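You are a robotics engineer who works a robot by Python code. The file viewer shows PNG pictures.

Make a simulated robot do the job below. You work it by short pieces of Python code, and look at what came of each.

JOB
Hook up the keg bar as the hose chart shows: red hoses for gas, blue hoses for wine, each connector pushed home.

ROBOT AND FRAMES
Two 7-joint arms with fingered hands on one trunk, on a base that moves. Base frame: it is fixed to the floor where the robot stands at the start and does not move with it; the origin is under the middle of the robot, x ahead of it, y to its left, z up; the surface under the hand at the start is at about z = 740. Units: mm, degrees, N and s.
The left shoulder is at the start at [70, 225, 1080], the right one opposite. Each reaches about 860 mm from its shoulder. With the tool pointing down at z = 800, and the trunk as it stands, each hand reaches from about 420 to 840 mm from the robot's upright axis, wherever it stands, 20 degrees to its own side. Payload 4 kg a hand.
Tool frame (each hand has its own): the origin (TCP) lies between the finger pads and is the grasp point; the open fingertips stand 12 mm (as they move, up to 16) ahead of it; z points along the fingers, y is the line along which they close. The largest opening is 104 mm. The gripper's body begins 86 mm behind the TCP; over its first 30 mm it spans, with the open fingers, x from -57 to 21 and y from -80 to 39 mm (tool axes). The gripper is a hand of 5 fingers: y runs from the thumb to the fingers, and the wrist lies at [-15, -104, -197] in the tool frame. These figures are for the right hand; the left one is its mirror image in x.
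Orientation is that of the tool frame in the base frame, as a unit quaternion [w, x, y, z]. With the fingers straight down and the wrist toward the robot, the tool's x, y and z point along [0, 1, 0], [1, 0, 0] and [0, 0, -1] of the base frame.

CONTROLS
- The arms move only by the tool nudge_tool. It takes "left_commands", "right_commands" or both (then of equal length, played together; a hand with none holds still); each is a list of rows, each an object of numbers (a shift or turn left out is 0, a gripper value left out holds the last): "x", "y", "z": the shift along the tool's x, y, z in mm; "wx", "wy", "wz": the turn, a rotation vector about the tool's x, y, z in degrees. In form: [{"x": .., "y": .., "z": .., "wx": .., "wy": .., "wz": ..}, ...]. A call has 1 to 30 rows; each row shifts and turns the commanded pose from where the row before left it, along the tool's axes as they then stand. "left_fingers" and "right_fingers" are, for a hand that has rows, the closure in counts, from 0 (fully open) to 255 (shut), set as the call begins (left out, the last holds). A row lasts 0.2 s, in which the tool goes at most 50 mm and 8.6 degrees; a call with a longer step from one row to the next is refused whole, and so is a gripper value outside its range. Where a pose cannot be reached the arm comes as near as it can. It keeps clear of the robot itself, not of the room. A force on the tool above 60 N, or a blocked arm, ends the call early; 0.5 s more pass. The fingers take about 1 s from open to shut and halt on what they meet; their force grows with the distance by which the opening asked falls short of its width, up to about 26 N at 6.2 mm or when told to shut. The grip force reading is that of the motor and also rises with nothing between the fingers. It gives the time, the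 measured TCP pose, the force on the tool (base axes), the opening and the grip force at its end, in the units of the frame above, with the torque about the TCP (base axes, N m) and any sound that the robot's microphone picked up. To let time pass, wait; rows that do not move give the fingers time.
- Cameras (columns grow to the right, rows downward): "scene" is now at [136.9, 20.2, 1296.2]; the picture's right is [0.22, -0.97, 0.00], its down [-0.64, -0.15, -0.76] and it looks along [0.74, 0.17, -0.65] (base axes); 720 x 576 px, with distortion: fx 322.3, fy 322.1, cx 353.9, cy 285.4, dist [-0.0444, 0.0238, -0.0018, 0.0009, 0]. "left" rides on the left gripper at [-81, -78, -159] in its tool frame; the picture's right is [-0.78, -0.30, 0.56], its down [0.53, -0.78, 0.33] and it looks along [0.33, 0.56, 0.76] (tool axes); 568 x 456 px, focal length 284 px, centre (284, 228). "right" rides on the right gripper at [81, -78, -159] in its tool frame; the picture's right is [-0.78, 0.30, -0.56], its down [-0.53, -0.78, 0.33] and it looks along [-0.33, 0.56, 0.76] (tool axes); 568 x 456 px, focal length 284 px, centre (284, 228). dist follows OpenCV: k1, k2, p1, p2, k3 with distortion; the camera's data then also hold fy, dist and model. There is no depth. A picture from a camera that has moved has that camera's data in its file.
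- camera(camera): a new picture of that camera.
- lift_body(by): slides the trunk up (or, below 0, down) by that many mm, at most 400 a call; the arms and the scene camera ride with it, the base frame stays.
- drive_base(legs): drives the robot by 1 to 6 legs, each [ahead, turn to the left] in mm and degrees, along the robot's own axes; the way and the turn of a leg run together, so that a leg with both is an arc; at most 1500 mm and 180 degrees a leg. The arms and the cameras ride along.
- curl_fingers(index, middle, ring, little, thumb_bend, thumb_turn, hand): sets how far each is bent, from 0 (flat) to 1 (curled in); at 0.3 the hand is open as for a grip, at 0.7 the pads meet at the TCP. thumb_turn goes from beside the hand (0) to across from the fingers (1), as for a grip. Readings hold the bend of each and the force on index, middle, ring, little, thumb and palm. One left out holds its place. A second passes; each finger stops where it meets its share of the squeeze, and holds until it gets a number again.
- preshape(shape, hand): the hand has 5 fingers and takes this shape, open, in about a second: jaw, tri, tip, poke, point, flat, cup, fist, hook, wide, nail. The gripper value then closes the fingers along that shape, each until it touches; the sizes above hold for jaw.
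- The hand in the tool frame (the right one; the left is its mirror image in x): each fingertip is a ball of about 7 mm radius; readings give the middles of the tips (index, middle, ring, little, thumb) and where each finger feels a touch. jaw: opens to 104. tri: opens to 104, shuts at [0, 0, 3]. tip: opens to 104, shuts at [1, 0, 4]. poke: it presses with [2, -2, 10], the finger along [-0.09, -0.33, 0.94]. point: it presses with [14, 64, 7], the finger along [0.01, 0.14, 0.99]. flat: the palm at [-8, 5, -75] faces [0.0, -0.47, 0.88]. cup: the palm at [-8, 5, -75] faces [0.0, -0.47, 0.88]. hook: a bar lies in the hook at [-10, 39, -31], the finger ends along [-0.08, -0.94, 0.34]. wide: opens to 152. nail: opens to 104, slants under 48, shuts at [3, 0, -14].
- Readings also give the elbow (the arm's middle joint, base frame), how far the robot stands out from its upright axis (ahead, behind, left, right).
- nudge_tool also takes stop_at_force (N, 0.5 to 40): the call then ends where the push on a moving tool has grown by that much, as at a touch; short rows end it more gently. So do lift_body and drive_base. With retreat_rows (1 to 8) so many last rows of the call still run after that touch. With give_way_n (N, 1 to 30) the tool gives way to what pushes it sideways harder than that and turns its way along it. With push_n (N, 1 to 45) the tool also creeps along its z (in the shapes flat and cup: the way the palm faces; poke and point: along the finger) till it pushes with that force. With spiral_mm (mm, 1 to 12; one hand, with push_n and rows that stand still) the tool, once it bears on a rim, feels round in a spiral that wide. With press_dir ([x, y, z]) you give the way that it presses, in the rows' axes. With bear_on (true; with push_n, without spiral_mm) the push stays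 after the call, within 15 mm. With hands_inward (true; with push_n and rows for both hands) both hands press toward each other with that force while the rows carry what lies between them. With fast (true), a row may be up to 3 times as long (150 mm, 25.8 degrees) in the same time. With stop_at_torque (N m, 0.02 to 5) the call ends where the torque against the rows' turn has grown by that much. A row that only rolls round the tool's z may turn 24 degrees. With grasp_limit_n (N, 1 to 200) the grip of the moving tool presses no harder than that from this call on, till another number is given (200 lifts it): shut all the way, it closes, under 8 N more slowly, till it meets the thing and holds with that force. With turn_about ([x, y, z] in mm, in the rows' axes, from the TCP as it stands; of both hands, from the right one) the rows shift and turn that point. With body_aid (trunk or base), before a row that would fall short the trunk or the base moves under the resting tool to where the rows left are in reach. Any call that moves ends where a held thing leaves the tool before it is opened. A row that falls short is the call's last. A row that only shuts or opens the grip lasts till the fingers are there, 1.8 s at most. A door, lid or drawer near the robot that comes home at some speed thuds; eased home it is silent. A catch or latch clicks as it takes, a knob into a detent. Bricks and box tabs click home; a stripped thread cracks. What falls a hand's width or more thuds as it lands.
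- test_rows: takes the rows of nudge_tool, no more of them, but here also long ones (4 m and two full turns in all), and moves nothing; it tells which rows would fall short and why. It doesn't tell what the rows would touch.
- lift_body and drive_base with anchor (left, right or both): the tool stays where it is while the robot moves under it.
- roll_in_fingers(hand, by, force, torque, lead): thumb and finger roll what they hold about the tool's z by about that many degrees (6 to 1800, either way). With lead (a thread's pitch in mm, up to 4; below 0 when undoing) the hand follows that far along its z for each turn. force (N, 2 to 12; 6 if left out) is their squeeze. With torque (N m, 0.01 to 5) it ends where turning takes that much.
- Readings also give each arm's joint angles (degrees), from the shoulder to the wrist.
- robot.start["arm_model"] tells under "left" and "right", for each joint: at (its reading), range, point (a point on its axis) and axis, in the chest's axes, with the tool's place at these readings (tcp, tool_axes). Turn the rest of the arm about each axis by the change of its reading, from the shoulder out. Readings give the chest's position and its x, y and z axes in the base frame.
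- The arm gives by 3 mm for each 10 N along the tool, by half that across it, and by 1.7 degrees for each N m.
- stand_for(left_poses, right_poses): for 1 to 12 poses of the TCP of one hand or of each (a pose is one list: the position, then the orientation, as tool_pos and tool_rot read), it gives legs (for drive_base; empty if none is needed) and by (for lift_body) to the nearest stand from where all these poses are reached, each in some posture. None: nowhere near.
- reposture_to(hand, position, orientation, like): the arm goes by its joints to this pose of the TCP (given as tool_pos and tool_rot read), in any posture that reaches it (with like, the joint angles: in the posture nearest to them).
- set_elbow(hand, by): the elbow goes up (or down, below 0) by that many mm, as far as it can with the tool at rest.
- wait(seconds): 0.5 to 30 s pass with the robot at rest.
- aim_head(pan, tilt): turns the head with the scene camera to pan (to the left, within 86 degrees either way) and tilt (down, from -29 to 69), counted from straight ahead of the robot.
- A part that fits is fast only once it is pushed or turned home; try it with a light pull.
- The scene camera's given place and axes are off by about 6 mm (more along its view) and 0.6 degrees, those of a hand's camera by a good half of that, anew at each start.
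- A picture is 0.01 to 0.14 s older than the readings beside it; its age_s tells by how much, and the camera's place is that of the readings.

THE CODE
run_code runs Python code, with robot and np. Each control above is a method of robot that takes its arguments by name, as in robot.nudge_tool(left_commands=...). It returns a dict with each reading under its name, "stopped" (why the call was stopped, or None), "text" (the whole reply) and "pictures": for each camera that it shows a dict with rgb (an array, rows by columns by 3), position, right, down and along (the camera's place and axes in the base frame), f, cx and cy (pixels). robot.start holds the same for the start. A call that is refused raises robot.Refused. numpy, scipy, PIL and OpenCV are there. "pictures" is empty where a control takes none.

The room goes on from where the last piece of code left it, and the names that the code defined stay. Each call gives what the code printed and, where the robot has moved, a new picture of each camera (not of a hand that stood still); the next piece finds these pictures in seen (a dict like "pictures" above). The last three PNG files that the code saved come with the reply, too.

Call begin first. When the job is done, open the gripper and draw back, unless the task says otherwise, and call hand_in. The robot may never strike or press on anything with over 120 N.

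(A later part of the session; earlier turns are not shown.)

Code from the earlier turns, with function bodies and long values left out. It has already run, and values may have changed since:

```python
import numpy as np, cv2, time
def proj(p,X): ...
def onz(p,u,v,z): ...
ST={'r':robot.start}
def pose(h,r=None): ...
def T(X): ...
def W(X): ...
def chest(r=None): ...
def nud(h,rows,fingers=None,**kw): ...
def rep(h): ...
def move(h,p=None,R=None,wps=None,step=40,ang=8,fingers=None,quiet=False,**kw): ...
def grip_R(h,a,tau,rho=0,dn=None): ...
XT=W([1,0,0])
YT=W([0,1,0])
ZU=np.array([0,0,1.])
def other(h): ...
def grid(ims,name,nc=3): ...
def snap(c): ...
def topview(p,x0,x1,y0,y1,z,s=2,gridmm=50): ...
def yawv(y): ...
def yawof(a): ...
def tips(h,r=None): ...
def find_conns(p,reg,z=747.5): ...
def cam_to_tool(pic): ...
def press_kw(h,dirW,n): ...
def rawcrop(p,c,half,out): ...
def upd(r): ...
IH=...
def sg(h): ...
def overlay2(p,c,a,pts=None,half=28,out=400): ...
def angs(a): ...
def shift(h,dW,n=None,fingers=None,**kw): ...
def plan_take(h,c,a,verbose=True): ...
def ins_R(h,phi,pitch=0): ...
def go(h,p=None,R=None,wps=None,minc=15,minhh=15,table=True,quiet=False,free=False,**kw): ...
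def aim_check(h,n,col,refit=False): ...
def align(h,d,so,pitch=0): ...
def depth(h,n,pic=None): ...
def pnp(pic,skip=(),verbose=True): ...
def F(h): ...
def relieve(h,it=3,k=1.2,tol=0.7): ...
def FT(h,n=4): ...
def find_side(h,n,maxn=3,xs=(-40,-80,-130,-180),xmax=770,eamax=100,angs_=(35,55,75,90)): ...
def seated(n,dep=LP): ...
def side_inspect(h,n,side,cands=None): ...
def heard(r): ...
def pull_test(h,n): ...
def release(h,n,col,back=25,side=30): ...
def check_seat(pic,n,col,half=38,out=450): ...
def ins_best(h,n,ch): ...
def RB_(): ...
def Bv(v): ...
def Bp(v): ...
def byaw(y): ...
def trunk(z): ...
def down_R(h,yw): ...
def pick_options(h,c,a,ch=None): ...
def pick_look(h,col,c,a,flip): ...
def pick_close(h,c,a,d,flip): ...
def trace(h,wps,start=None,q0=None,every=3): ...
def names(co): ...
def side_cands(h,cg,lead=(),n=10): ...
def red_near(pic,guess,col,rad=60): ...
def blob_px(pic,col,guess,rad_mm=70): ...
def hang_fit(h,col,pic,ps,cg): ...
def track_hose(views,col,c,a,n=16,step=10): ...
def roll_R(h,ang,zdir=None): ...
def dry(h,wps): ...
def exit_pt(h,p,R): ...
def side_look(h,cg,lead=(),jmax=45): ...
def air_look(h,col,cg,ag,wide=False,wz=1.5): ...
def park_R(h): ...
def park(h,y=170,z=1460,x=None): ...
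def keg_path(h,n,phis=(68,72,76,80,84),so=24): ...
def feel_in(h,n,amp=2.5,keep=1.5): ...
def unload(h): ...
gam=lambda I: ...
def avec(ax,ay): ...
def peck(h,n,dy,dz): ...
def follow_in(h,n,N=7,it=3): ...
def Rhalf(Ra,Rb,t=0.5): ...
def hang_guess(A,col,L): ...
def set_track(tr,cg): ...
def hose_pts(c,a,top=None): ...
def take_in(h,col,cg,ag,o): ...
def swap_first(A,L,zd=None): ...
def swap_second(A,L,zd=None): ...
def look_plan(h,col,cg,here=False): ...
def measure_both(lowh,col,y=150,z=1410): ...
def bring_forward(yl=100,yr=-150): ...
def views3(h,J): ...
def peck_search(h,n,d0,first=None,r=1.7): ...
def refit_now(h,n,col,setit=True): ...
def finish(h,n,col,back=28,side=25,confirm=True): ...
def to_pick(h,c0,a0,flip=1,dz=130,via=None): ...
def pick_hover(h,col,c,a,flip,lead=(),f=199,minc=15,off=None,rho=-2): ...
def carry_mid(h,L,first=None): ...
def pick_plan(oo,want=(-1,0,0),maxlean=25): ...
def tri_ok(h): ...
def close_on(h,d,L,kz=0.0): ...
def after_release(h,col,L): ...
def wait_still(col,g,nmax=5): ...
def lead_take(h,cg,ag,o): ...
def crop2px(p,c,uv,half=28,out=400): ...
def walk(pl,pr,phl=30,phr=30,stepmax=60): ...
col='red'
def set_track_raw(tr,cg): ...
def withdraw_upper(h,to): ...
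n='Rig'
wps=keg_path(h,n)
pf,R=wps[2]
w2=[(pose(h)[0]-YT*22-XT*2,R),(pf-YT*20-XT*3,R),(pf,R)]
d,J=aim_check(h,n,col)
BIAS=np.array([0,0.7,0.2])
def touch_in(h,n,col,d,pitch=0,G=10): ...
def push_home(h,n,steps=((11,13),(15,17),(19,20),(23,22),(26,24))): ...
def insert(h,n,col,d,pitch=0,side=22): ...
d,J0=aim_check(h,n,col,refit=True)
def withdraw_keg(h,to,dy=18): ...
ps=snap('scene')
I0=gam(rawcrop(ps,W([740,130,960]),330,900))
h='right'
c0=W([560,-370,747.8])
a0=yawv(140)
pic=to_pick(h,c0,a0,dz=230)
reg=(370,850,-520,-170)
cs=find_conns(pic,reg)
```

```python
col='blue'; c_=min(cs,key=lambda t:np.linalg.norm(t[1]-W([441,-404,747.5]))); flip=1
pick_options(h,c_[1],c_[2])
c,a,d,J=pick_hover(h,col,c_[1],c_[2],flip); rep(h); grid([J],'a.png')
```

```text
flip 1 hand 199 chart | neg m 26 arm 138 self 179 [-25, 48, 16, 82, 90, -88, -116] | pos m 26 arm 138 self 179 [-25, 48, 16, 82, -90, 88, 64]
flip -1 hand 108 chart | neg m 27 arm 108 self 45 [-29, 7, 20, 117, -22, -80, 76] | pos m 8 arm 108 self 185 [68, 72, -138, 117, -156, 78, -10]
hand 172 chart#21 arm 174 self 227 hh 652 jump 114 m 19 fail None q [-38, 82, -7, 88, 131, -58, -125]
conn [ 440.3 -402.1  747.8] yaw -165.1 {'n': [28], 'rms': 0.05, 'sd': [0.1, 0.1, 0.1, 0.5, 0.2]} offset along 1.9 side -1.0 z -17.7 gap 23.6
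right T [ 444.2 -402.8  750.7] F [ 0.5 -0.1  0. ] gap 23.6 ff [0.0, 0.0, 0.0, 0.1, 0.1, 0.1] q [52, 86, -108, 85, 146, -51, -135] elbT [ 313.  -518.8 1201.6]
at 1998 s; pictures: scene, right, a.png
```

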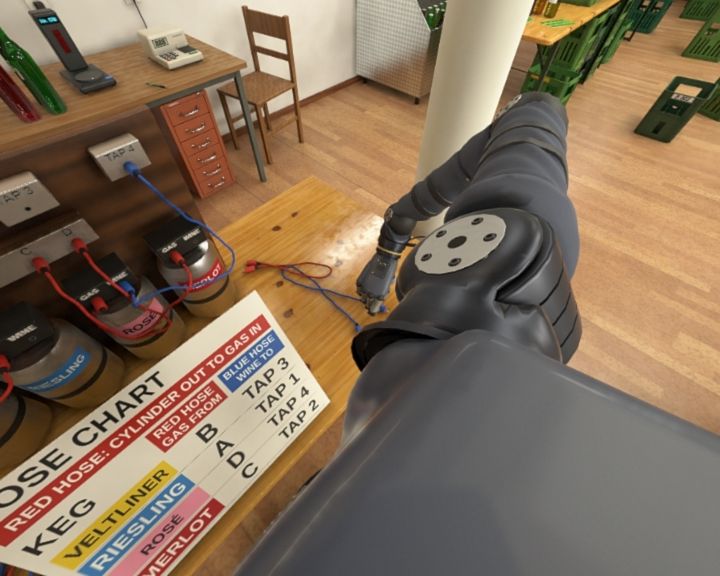

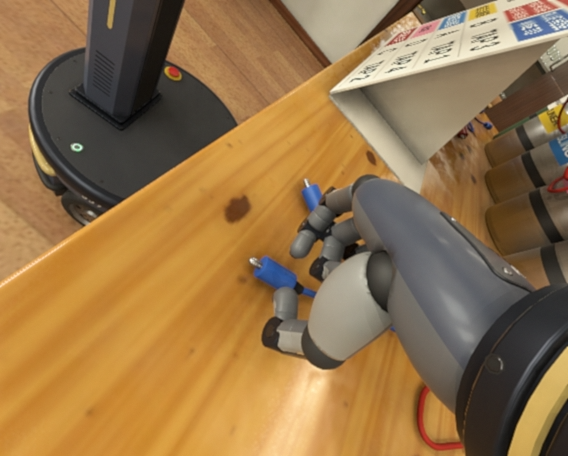

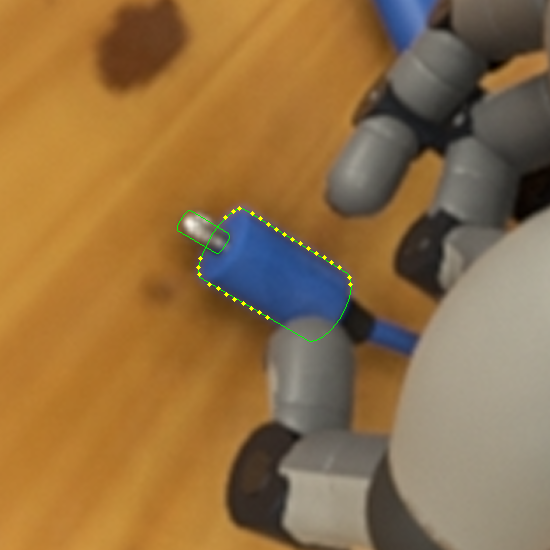

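```python
grid(pick_close(h,c,a,d,flip),'a.png')
p,R=pose(h); R1=grip_R(h,yawv(150),-15,0); Rl=grip_R(h,ZU,-15,0,dn=yawv(95))
wps=[(p+W([10,0,90]),R),(W([480,-400,950]),R1),(W([520,-390,1080]),Rhalf(R1,Rl)),(W([530,-380,1200]),Rl)]; dry(h,wps)
```

```text
STOPPED: stopped in row 5 (right hand): the force on the tool changed by as much as was asked; the commanded pose now l
touch ball z 747.3 [0.4 0.  0.2]
right T [ 443.1 -403.6  732.5] F [ 0.2 -0.4  3.1] gap 12.1 ff [7.1, 0.1, 0.0, 0.0, 6.2, 0.1] q [49, 83, -108, 82, 149, -50, -138] elbT [ 325.5 -513.5 1192.9]
[[3.5, 12.3, -13.5], [3.4, -14.2, -16.4]]
right T [ 442.3 -403.1  755.7] F [1.1 1.4 0.5] gap 9.8 ff [7.5, 0.0, 0.0, 0.0, 7.5, 0.0] q [51, 87, -107, 86, 145, -52, -134] elbT [ 309.3 -518.9 1203.7]
[[3.1, 10.7, -14.3], [2.8, -14.2, -13.8]]
right [452, -403, 846] hand 44 table#22 arm 184 self 232 hh 720 jump 42 m 1 fail None q [89, 99, -125, 97, 129, -65, -117]
right [480, -400, 950] hand 124 table#22 arm 201 self 200 hh 679 jump 8 m 20 fail None q [86, 125, -107, 124, 109, -40, -69]
right [520, -390, 1080] hand 163 pillar#2 arm 160 self 202 hh 677 jump 6 m 15 fail None q [80, 116, -87, 102, 149, -63, -44]
right [530, -380, 1200] hand 141 pillar#2 arm 139 self 209 hh 681 jump 7 m 12 fail None q [116, 120, -101, 100, 151, -70, 11]
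at 2008 s; pictures: scene, right, a.png
```

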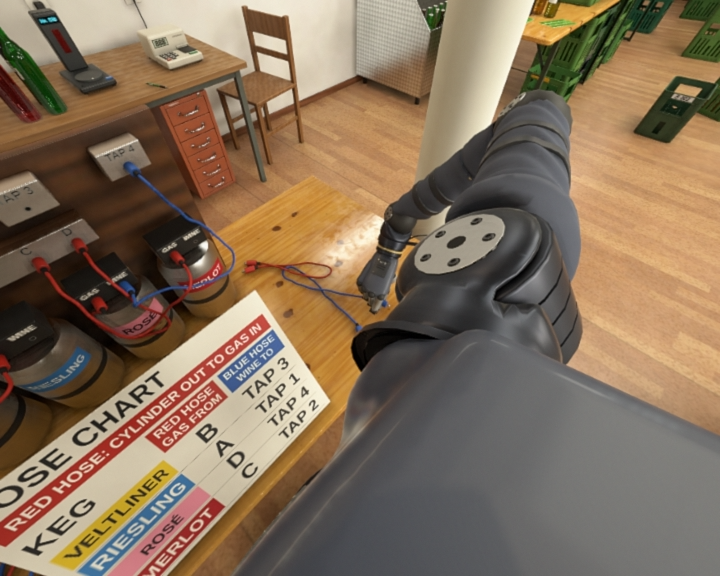

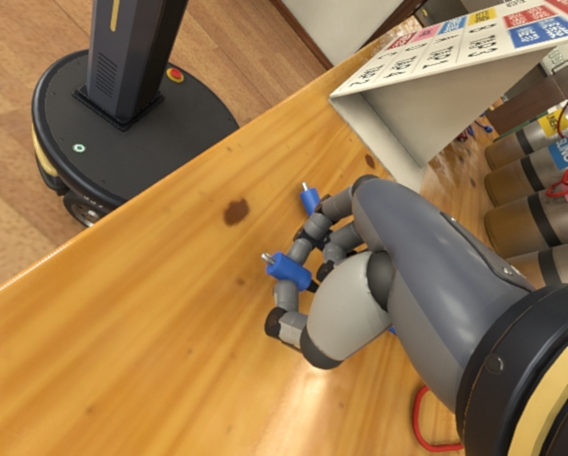

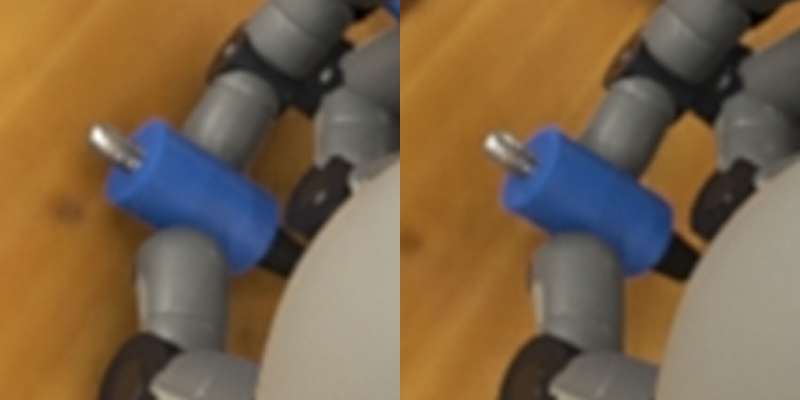

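```python
R1=grip_R(h,yawv(150),10,0)
wps=[(p+W([10,0,90]),R),(W([480,-400,950]),R1),(W([520,-390,1080]),Rhalf(R1,Rl)),(W([530,-380,1200]),Rl)]
upd(robot.set_elbow(hand=h,by=-70)); rep(h); ims=[]
for w in wps:
    r=go(h,wps=[w],step=16,ang=5,table=False,stop_at_force=3); ims.append(rawcrop(snap('scene'),W([600,-350,800]),260,450))
    if r['stopped']: break
grid(ims,'a.png',4)
```

```text
right T [ 443.1 -403.   754.8] F [-0.6  0.3 -1.3] gap 9.7 ff [8.0, 0.1, 0.0, 0.0, 7.9, 0.1] q [-35, 72, -1, 86, 118, -66, -120] elbT [ 243.6 -520.8 1137. ]
right T [ 451.5 -402.5  845.4] F [-0.3 -0.2 -0.7] gap 9.8 ff [8.1, 0.0, 0.0, 0.0, 8.1, 0.0] q [-49, 66, 31, 97, 110, -82, -108] elbT [ 203.6 -520.6 1138.8]
right T [ 480.2 -400.1  951.7] F [0.5 0.5 0.5] gap 9.8 ff [7.0, 0.0, 0.0, 0.1, 7.1, 0.0] q [-47, 56, 54, 107, 105, -84, -54] elbT [ 162.2 -507.3 1110.8]
right T [ 518.8 -390.6 1078. ] F [ 0.3 -0.7 -1.3] gap 9.7 ff [7.8, 0.0, 0.0, 0.0, 7.7, 0.0] q [-43, 63, 60, 94, 129, -88, -22] elbT [ 195.5 -516.8 1128. ]
right T [ 532.4 -379.7 1201.4] F [-0.7 -0.3 -0.6] gap 9.4 ff [7.9, 0.1, 0.1, 0.0, 7.9, 0.0] q [-43, 57, 72, 100, 138, -77, 21] elbT [ 170.5 -507.2 1109.1]
at 2032 s; pictures: scene, right, a.png
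```

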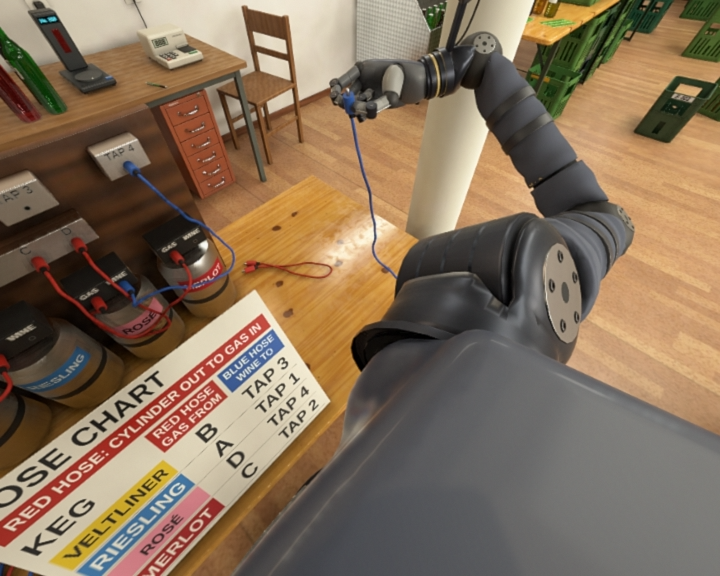

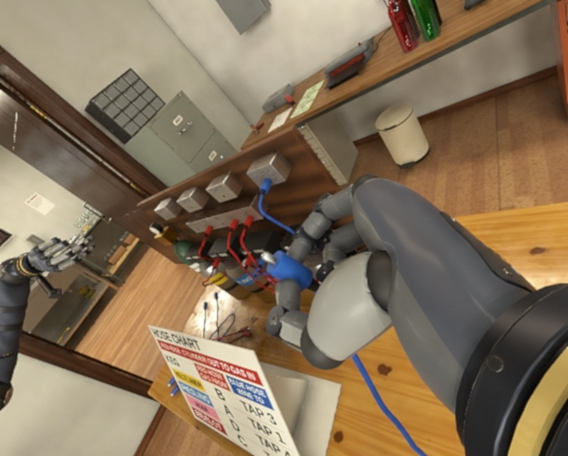

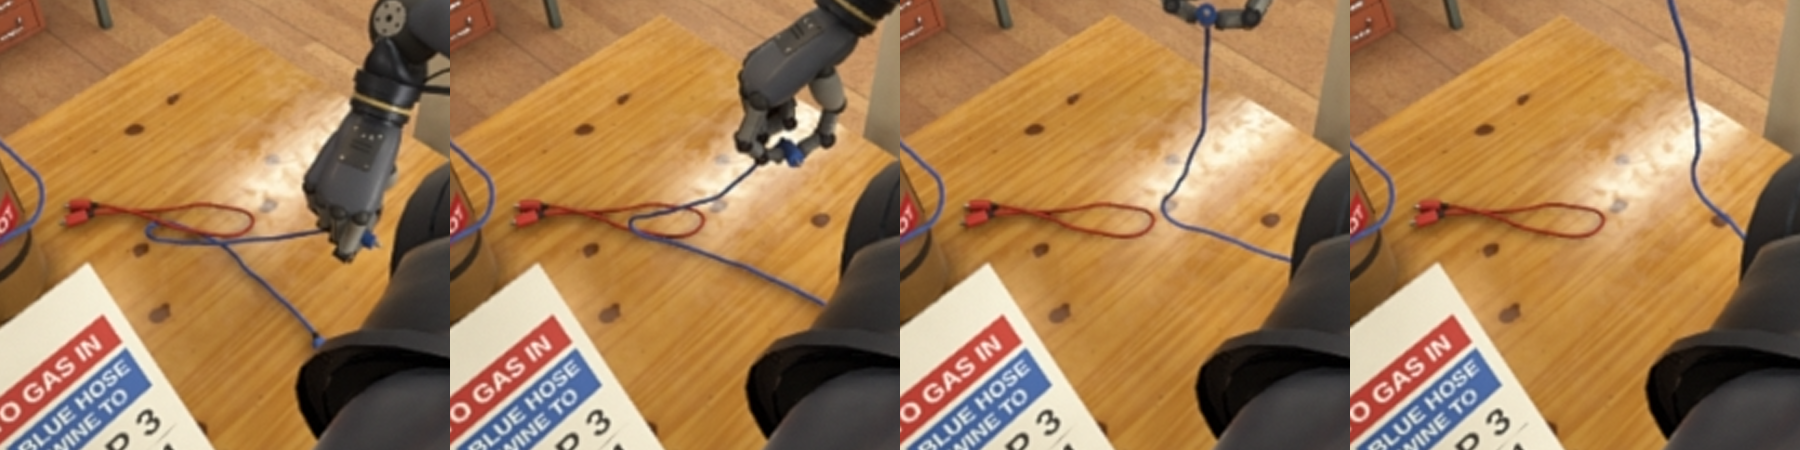

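```python
r=upd(robot.lift_body(by=float(1420-chest()[0][2]),stop_at_force=4)); print(r['stopped']); upd(robot.wait(seconds=2))
g,b,ps=carry_mid(h,560)
cg=onz(ps,*b[0][0],g[2]); wait_still(col,cg); h='left'; cg,ag,tr,oo=look_plan(h,col,cg)
```

```text
None
right [620, -340, 1734] hand 131 pillar#2 arm 129 self 210 hh 670 jump 50 m 1 fail None q [-32, 110, 74, 51, 162, -87, 40]
right [480, -20, 1734] hand 158 pillar#2 arm 156 self 213 hh 427 jump 8 m 4 fail None q [-46, 112, 97, 114, 141, -30, 84]
right T [ 479.1  -20.1 1735.7] F [-0.5  0.3 -0.2] gap 9.3 ff [8.2, 0.1, 0.0, 0.2, 8.3, 0.0] q [-34, 112, 83, 115, 151, -28, 76] elbT [ 356.7 -479.5 1533.9]
guess px [385.1 320.9] [([385.0, 319.0], 189), ([392.0, 285.0], 111)]
swing px 0.2
left T [ 538.6   54.7 1178.8] F [ 0.6  0.4 -0.6] gap 31.8 ff [0.0, 0.0, 0.1, 0.0, 0.0, 0.1] q [33, 35, -52, 100, 135, -49, -124] elbT [ 243.3  440.7 1194.5]
hand px [362.9 190.1] scene [([385.0, 319.0], 182)] guess px [385.  318.1]
tri [ 481.5  -18.9 1151.8] [0.8 0.8]
[ 482.5  -19.3 1152.2] [-0.  0. -1.] {'n': [23, 34], 'rms': 0.26, 'sd': [0.1, 0.1, 0.2, 0.9, 0.6]}
[[1, 0, 22], [-3, 0, 42], [-3, -1, 62], [-3, -1, 81], [-2, -2, 101], [-2, -3, 121], [-2, -3, 141], [-3, -7, 161], [-3, -12, 180]]
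take lean 20 idx [-0.9, 0.4, 0.0] hose clear 0 vis 23 [80, 2, -91, 75, 123, -81, -52]
take lean 20 idx [-1.0, 0.2, 0.0] hose clear 0 vis 25 [91, 7, -106, 83, 135, -61, -46]
take lean 25 idx [-0.9, -0.3, 0.0] hose clear 7 vis 25 [99, 14, -117, 98, 138, -34, -21]
at 2077 s; pictures: scene, right, left, a.png
```

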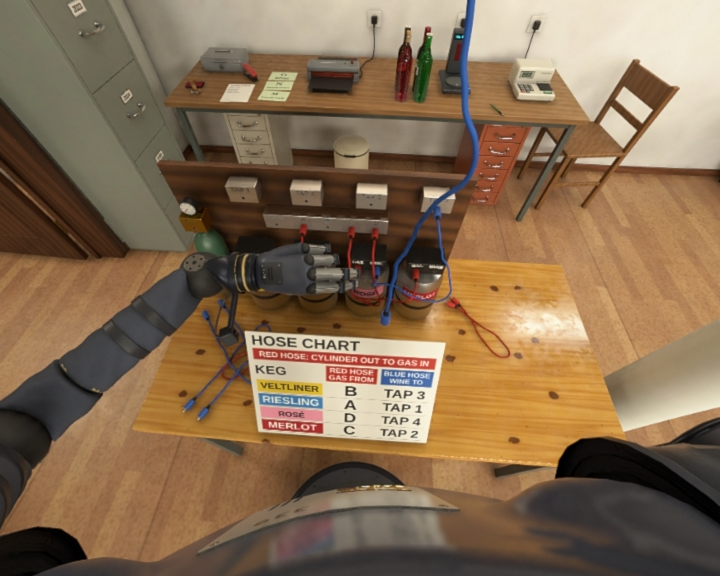

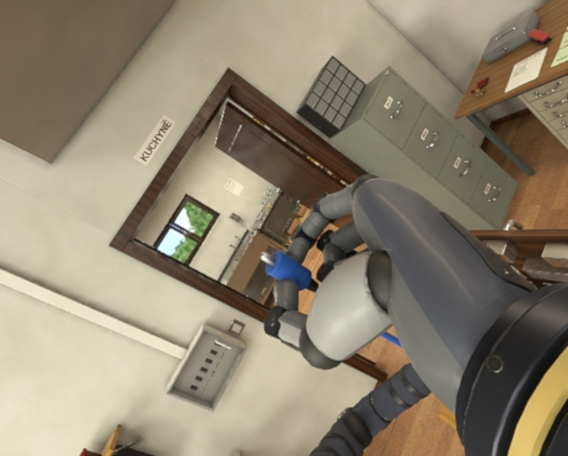

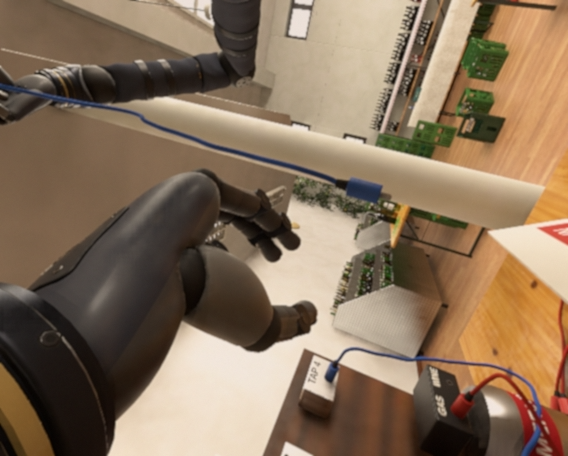

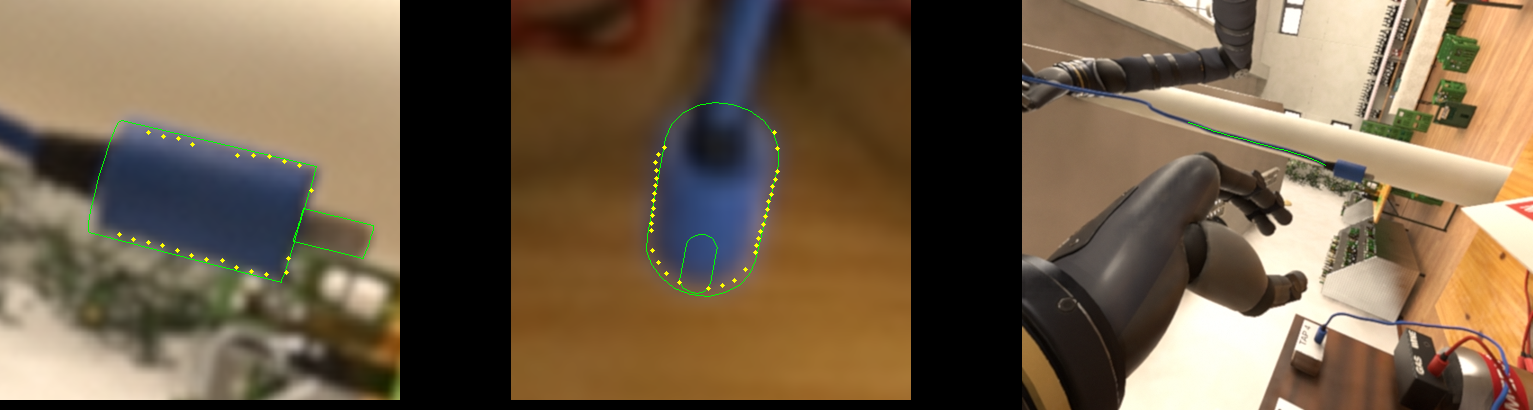

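```python
GC=np.array([0,0,6.]); oo=plan_take(h,cg,ag,False); o=pick_plan(oo)
c2,a2,d=take_in(h,col,cg,ag,o)
```

```text
chosen lean 20 idx [-1.   0.2  0. ] clear 0 [91, 7, -106, 83, 135, -61, -46]
approach clear 25
conn [ 483.6  -19.4 1152.4] in tool [-13.2  -0.8   6.6] ax 21.5 ay -0.1 {'n': [9, 36], 'rms': 0.16, 'sd': [0.2, 0.1, 0.5, 0.7, 1.2]} gap 31.8
[-13.    3.    4.7]
conn [ 481.6  -18.9 1153.9] in tool [-1.1 -0.3  3.7] ax 30.9 ay 0.5 {'n': [5, 37], 'rms': 0.06, 'sd': [0.2, 0.1, 0.5, 0.6, 0.9]} gap 31.8
[-1.5  0.5  3.1] z side view 1152.2
at 2085 s; pictures: scene, left, a.png
```

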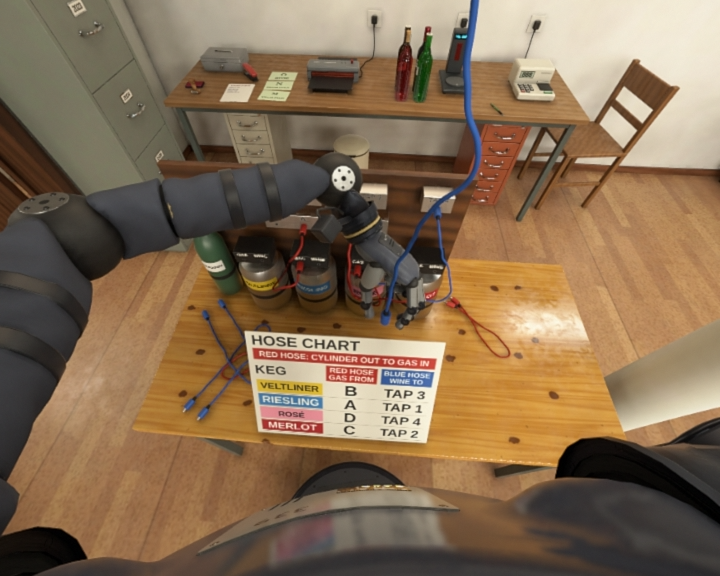

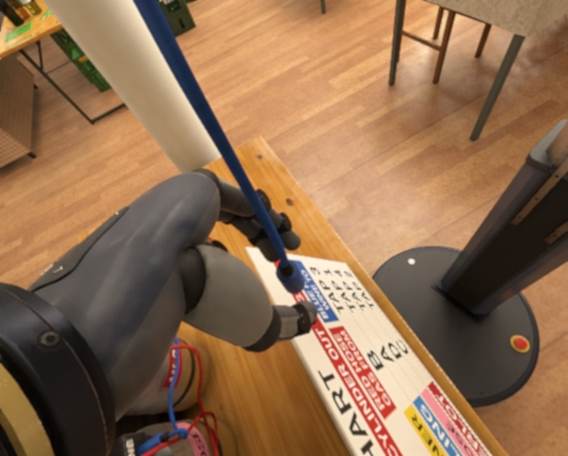

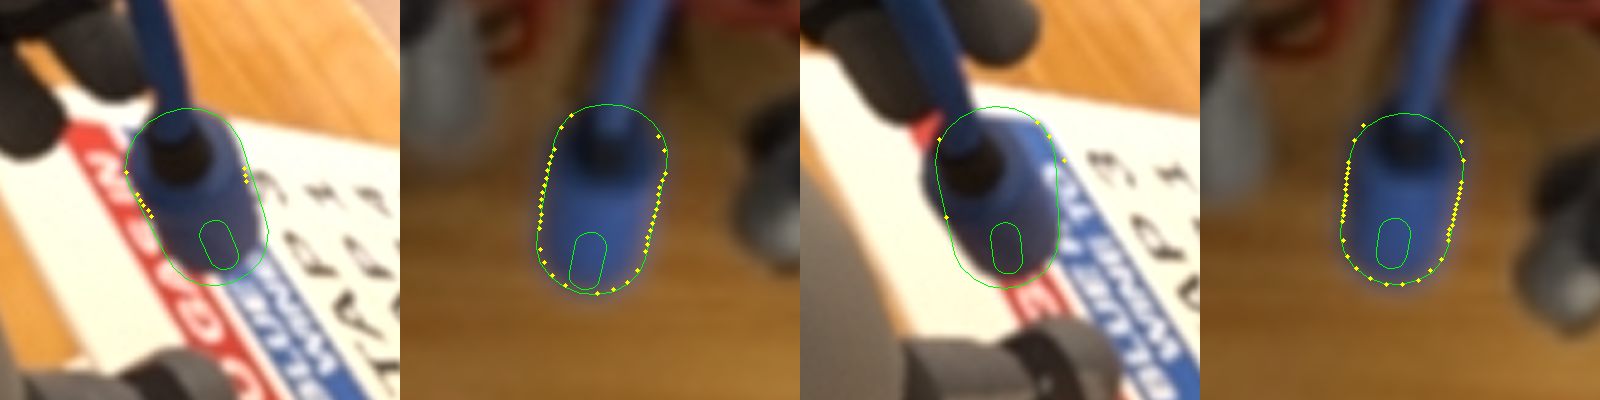

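```python
pic=snap(h); pc_,Rc=cam_to_tool(pic); ims=[]
for cT in ([482.5,-19.3,1152.2],[483.6,-19.4,1152.4],[484.6,-19.0,1152.4]):
    cc=W(cT); I=gam(overlay2(pic,cc,-ZU,None,22,500)); ims.append(I)
    uv=proj(pic,cc); s_=500/(2*22*pic['f']/np.linalg.norm(cc-pic['position'])); q_=(proj(pic,cc+ZU*13)-uv)*s_+250; cv2.circle(I,tuple(np.round(q_).astype(int).tolist()),int(4.5*500/44),(255,255,0),1)
    print(Rc.T@(cc-pc_),angs(Rc.T@-ZU))
grid(ims,'a.png')
```

```text
[ 0.4 -0.   4.9] ax 22.0 ay 0.9
[ 1.3 -0.1  4.3] ax 22.0 ay 0.9
[ 2.2 -0.7  3.9] ax 22.0 ay 0.9
at 2085 s; pictures: a.png
```

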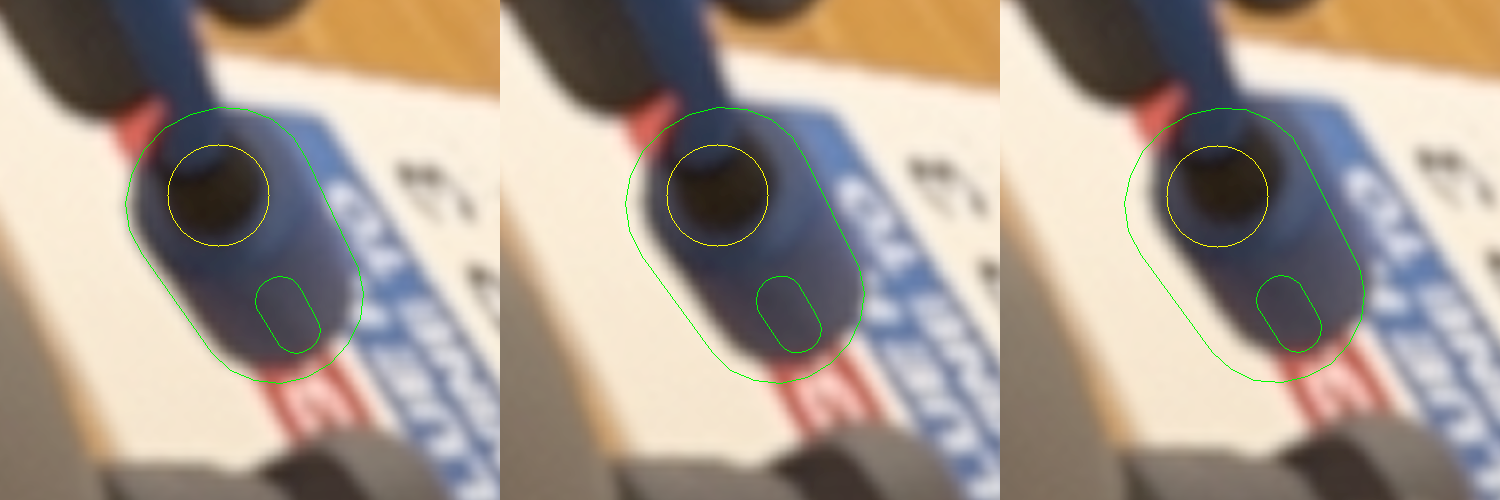

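```python
d=pose(h)[1]@np.array([-0.5,0,-1.0])
if close_on(h,d,560,kz=1): swap_first('right',560); upd(robot.aim_head(pan=-10,tilt=40))
```

```text
closed gap 6.4 [4.2, 4.7, 0.0, 0.0, 7.8, 0.0] [[-8.0, 10.0, 3.6], [8.9, 7.8, 4.3], [0.1, -13.7, 3.0]]
tri ok True
right T [ 500.  -189.6 1491.4] F [-0.6  0.2 -0.5] gap 9.7 ff [7.8, 0.1, 0.0, 0.0, 7.9, 0.1] q [-45, 58, 66, 135, 154, -33, 16] elbT [ 172.2 -509.1 1304.4]
right T [ 511.1 -138.8 1338.9] F [-0.7 -0.4 -0.3] gap 9.7 ff [7.6, 0.0, 0.0, 0.0, 7.9, 0.0] q [-7, 12, 30, 120, 139, -72, -68] elbT [ 210.4 -287.2 1103.4]
right T [ 511.2 -141.2 1339.9] F [0.8 0.2 0. ] gap 9.7 ff [7.6, 0.0, 0.1, 0.1, 8.0, 0.0] q [-18, 34, 19, 120, 163, -59, -92] elbT [ 195.9 -404.9 1160.2]
left T [ 490.2   40.  1686.7] F [-0.3  0.6  0. ] gap 6.8 ff [3.8, 4.4, 0.1, 0.0, 7.1, 0.1] q [91, 20, -34, 89, 143, -68, -116] elbT [ 404.5  402.3 1444.3]
at 2111 s; pictures: scene, right, left, a.png
```

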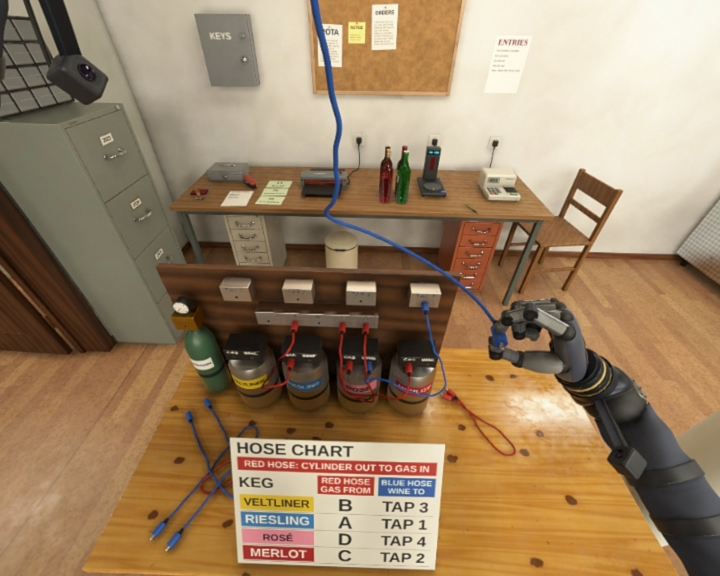

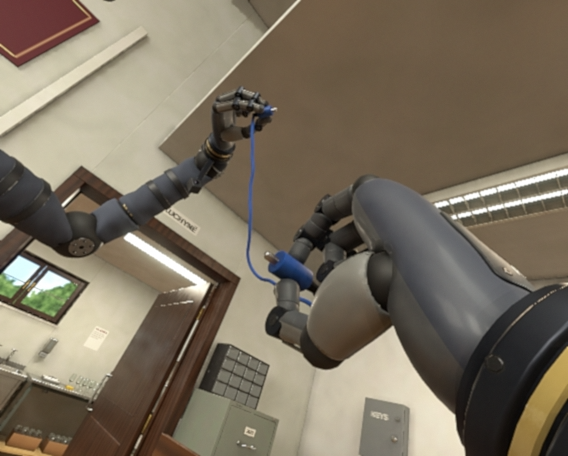

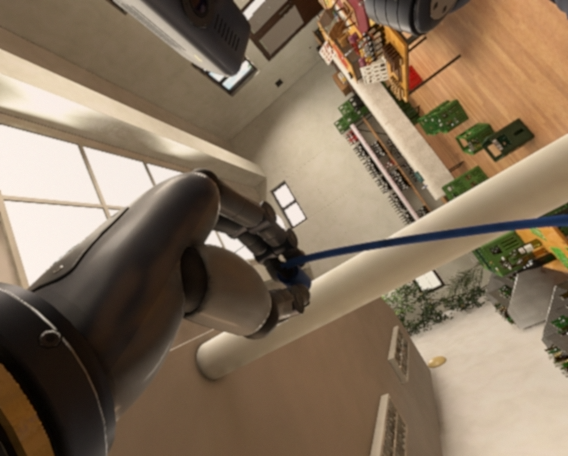

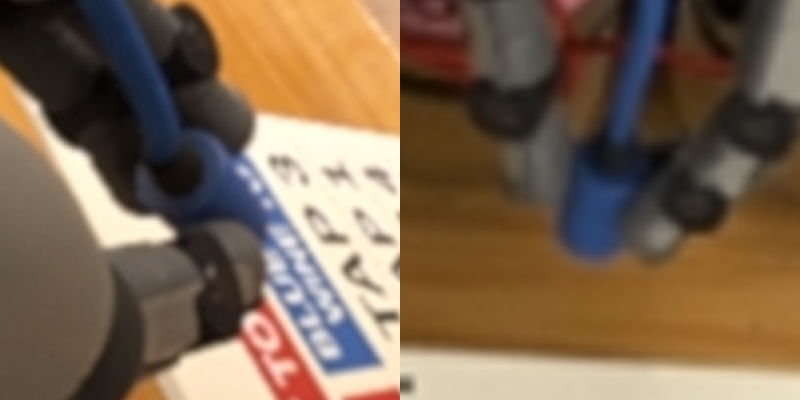

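```python
swap_second('right',560)
def after_release(h,col,L):
    upd(robot.preshape(shape='tri',hand=h)); nud(h,[{}]*2,fingers=165); upd(robot.aim_head(pan=-8,tilt=55)); upd(robot.wait(seconds=8))
    g=pose(other(h))[0]+W([-15,20*sg(h),-(L-4)]); wait_still(col,g); return look_plan(h,col,g,here=True)
h='right'; cg,ag,tr,oo=after_release(h,col,560)
```

```text
right T [ 491.3    0.2 1200.5] F [-0.4 -0.4 -0.4] gap 9.6 ff [9.1, 0.1, 0.0, 0.0, 9.1, 0.0] q [-3, 13, 2, 104, 129, -88, -131] elbT [ 234.2 -276.8 1098.6]
left T [ 490.3   19.2 1740.3] F [ 1.  -0.5 -0.3] gap 5.2 ff [4.7, 3.5, 0.0, 0.0, 7.0, 0.0] q [99, 14, -34, 80, 142, -69, -114] elbT [ 414.4  368.6 1489.2]
right T [ 472.4  -87.3 1198.9] F [ 0.3 -0.1 -0.5] gap 43.7 ff [0.0, 0.0, 0.1, 0.0, 0.1, 0.0] q [-10, 20, 11, 104, 138, -96, -131] elbT [ 205.7 -327.9 1116.8]
swing px 0.0
right T [ 472.7  -87.  1198.9] F [ 0.8  1.7 -0.4] gap 37.6 ff [0.0, 0.0, 0.0, 0.0, 0.0, 0.0] q [-10, 20, 11, 104, 138, -96, -131] elbT [ 205.7 -327.9 1116.8]
hand px [181.1 284.3] scene [([353.0, 319.0], 199)] guess px [346.4 314.3]
tri [ 468.3   31.1 1170.3] [1.9 1.9]
[ 470.4   31.6 1170.3] [-0.   0.1 -1. ] {'n': [34, 34], 'rms': 0.08, 'sd': [0.1, 0.1, 0.1, 0.8, 0.5]}
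[[0, -1, 22], [1, 2, 42], [0, 2, 62], [2, 2, 81], [3, 1, 101], [3, 2, 121], [3, 2, 141]]
take lean 25 idx [-1.0, 0.2, 0.0] hose clear 2 vis 27 [86, 51, -101, 118, 113, -40, -9]
take lean 30 idx [-0.9, -0.3, -0.0] hose clear 5 vis 22 [69, 37, -77, 100, 120, -76, -33]
take lean 25 idx [-1.0, -0.1, 0.0] hose clear 1 vis 25 [76, 46, -88, 111, 117, -56, -23]
at 2143 s; pictures: scene, right, left, s.png, a.png
```

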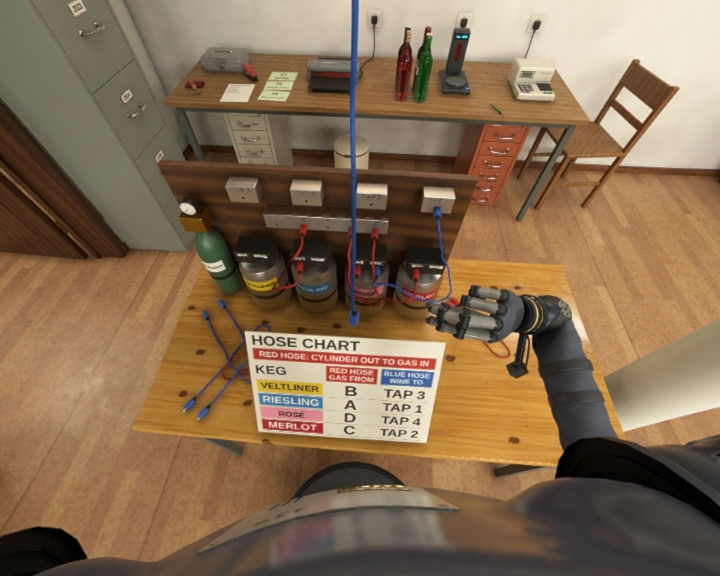

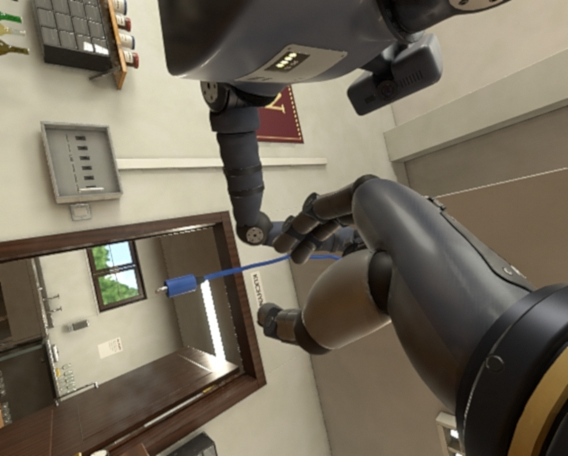

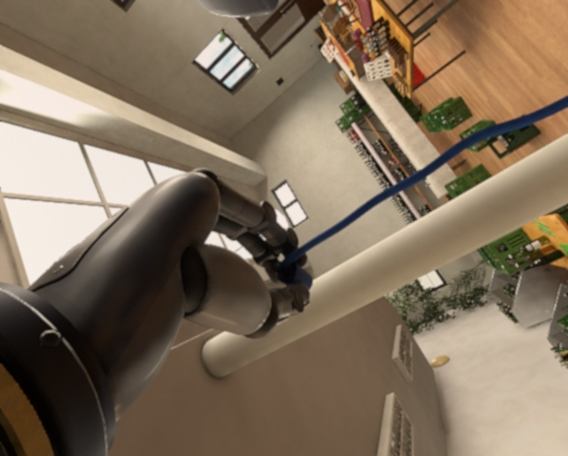

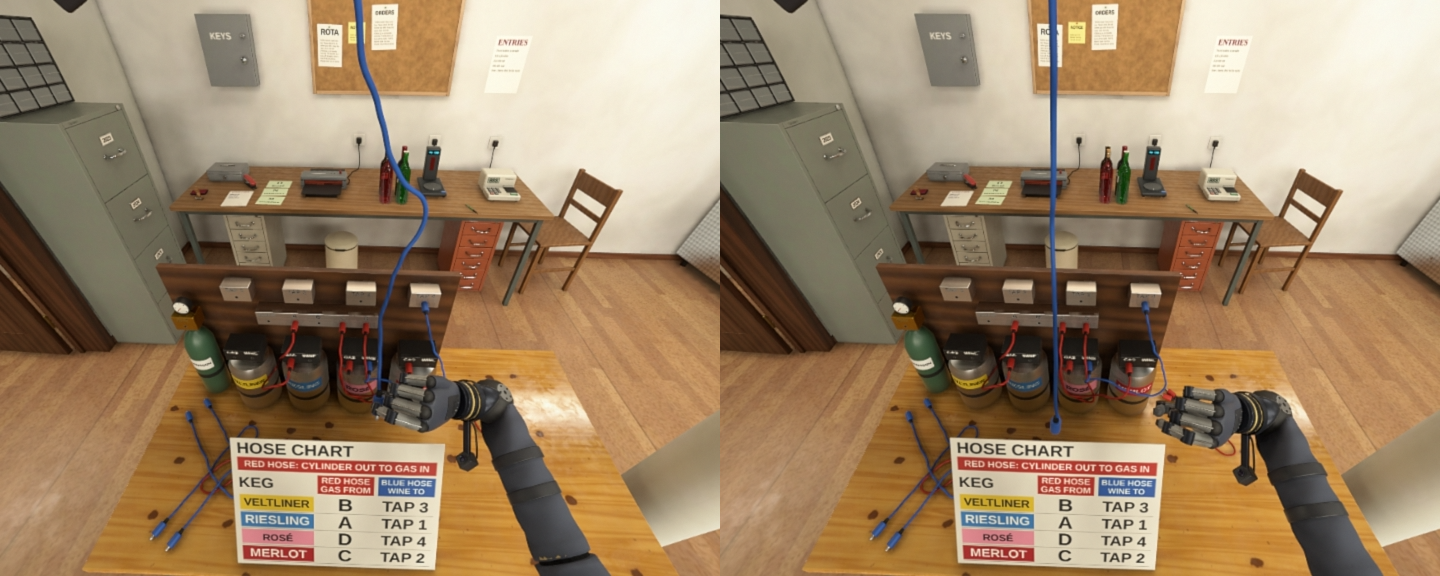

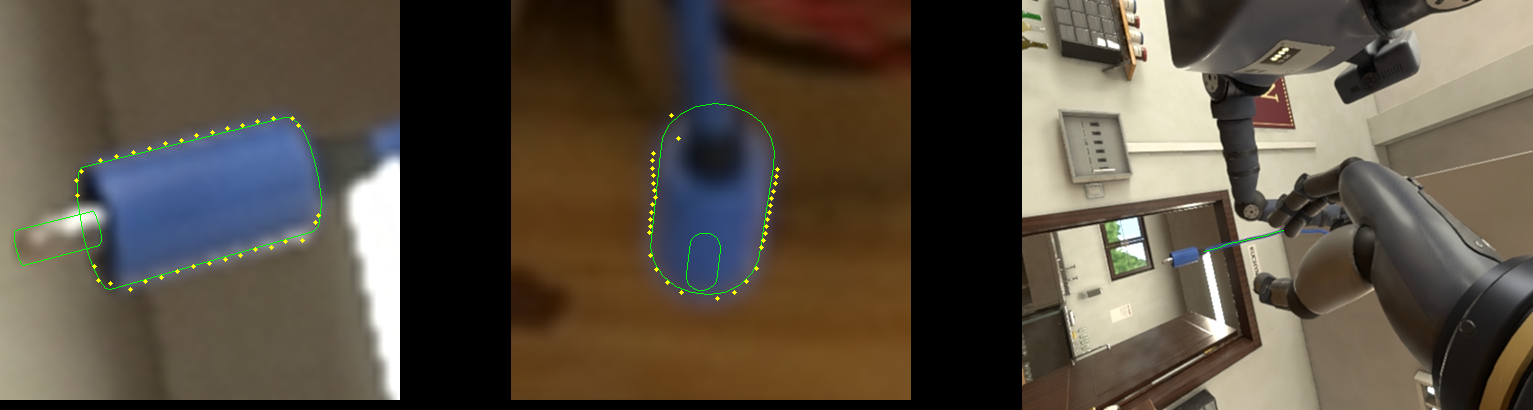

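```python
GC=np.array([0,0,7.]); ag=W([0,0.03,-1]); ag/=np.linalg.norm(ag); oo=plan_take(h,cg,ag,False); o=pick_plan(oo)
lead_take(h,cg,ag,o); c2,a2,d=take_in(h,col,cg,ag,o)
```

```text
chosen lean 25 idx [-1.   0.2  0. ] clear 1 [95, 49, -111, 119, 117, -36, -9]
lead clear 93
approach clear 45
conn [ 470.1   31.9 1170.8] in tool [15.   0.2  7.6] ax -23.2 ay 2.2 {'n': [37, 36], 'rms': 0.18, 'sd': [0.0, 0.1, 0.3, 0.5, 0.3]} gap 37.6
[-15.    2.5   6.5]
conn [ 471.    31.7 1170.4] in tool [-2.1 -0.4  7.6] ax -22.8 ay 2.6 {'n': [37, 34], 'rms': 0.2, 'sd': [0.0, 0.1, 0.3, 0.5, 0.3]} gap 37.6
[ 0.2 -0.6 -0.8] z side view 1170.3
at 2152 s; pictures: scene, right, a.png
```

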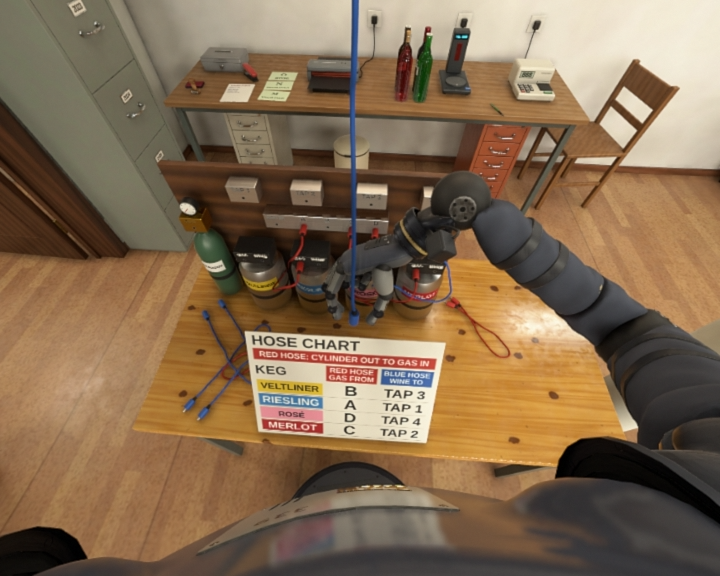

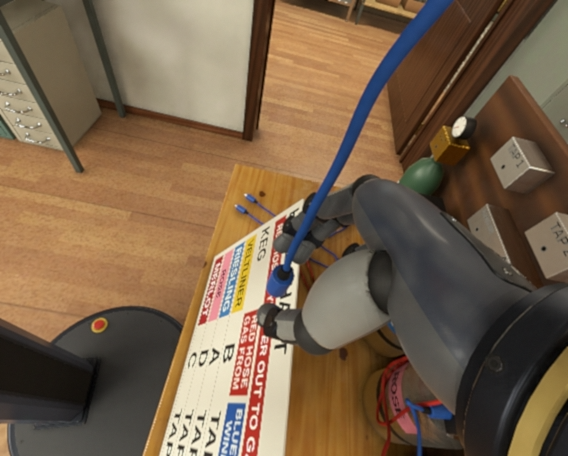

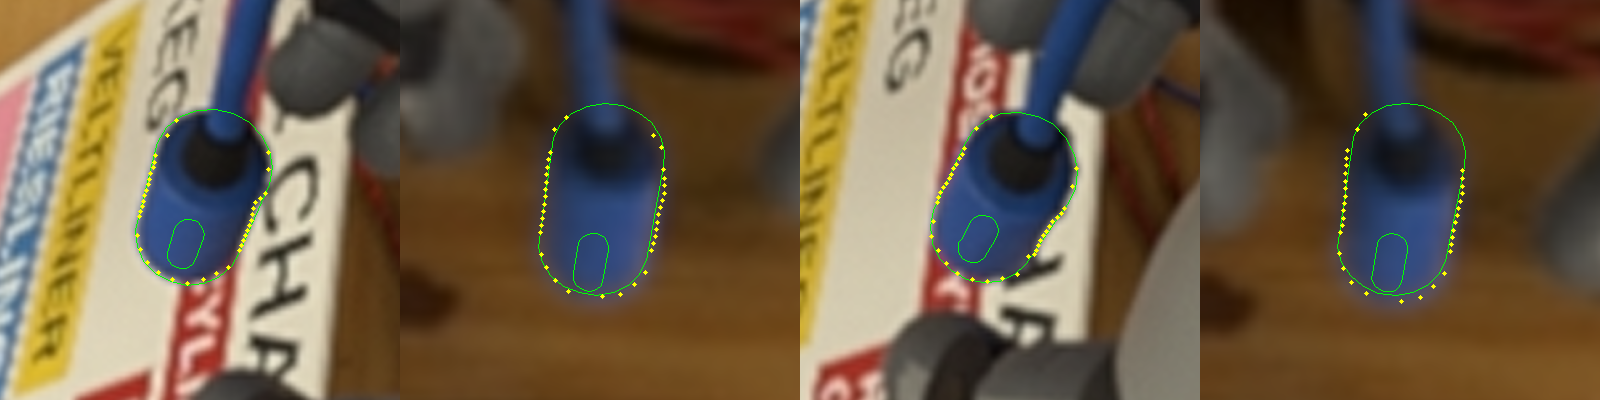

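```python
import inspect
print(h,col,d)
ok=close_on(h,d,560,kz=0.5)
rep('left');rep('right')
```

```text
right blue [ 0.3 -0.5 -0.8]
closed gap 6.6 [3.7, 4.3, 0.0, 0.1, 7.1, 0.0] [[9.2, 7.5, 3.7], [-9.8, 10.1, 4.2], [0.0, -11.3, 2.9]]
tri ok True
left T [ 489.7   20.5 1739.2] F [ 0.4  0.1 -0.8] gap 5.7 ff [6.2, 3.7, 0.0, 0.0, 6.8, 0.1] q [99, 14, -34, 80, 142, -69, -114] elbT [ 413.4  369.3 1492.4]
right T [ 470.8   30.4 1176.8] F [ 0.2 -0.5 -0.1] gap 6.6 ff [3.7, 4.3, 0.0, 0.1, 7.1, 0.0] q [38, 38, -42, 119, 86, -78, 1] elbT [ 430.7 -354.1 1220.2]
at 2162 s; pictures: scene, right, a.png
```

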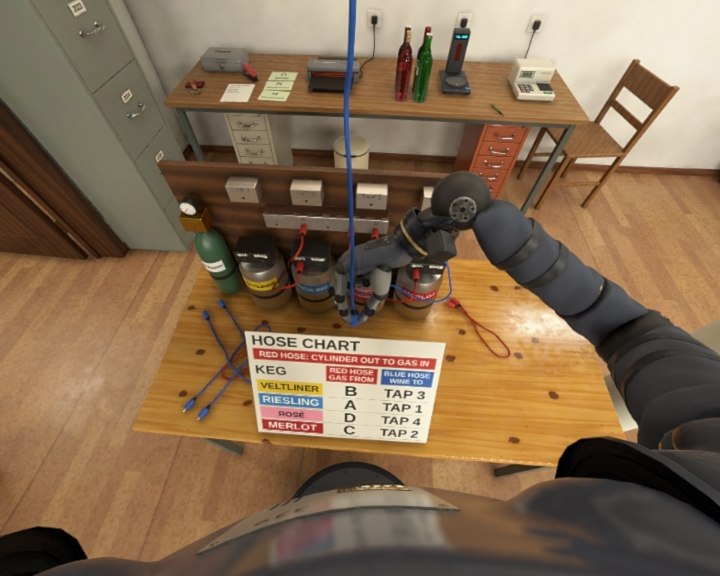

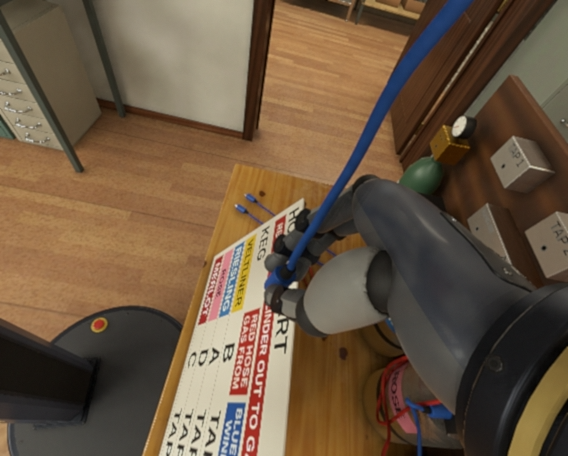

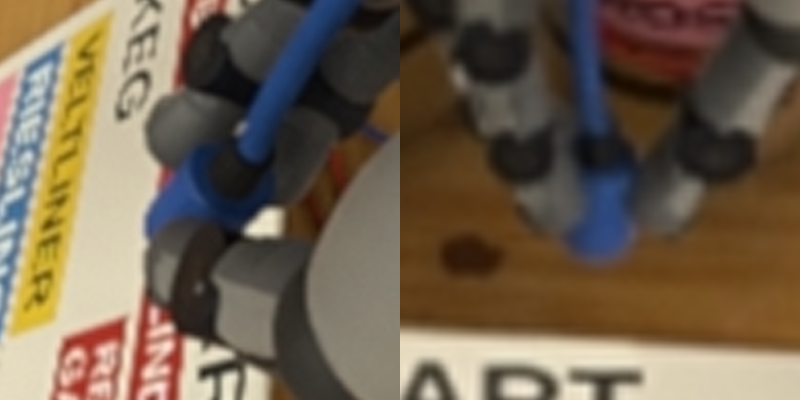

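```python
measure_both('right',col)
rep('left');rep('right')
```

```text
right t 2177.6 [-1.   0.1  6.1] ax -11.6 ay -2.2 {'n': [13, 12, 6], 'rms': 0.1, 'sd': [0.1, 0.1, 0.1, 0.8, 0.5]} gap 5.8 [4.9, 3.8, 0.0, 0.0, 5.5, 0.1] [[7.3, 8.0, 4.1], [-9.5, 11.4, 4.8], [0.2, -11.4, 3.7]]
left t 2194.3 [-4.3  0.9  7.4] ax 1.7 ay -5.4 {'n': [21, 12], 'rms': 0.11, 'sd': [0.2, 0.1, 0.1, 0.9, 1.0]} gap 2.9 [5.8, 4.9, 0.0, 0.0, 8.0, 0.0] [[-11.0, 11.1, 5.0], [8.0, 5.7, 4.6], [0.4, -11.6, 2.9]]
left T [ 471.    29.2 1542.1] F [ 0.1  0.6 -0.3] gap 2.9 ff [5.8, 4.9, 0.0, 0.0, 8.0, 0.0] q [62, -1, -20, 89, 141, -91, -110] elbT [ 417.5  288.6 1282.2]
right T [ 589.9 -150.7 1409.4] F [-0.  -0.2 -0.4] gap 8.1 ff [5.4, 6.1, 0.0, 0.0, 6.8, 0.0] q [20, 28, 32, 134, 96, -89, -116] elbT [ 365.7 -337.8 1159. ]
at 2194 s; pictures: scene, right, left, a.png
```

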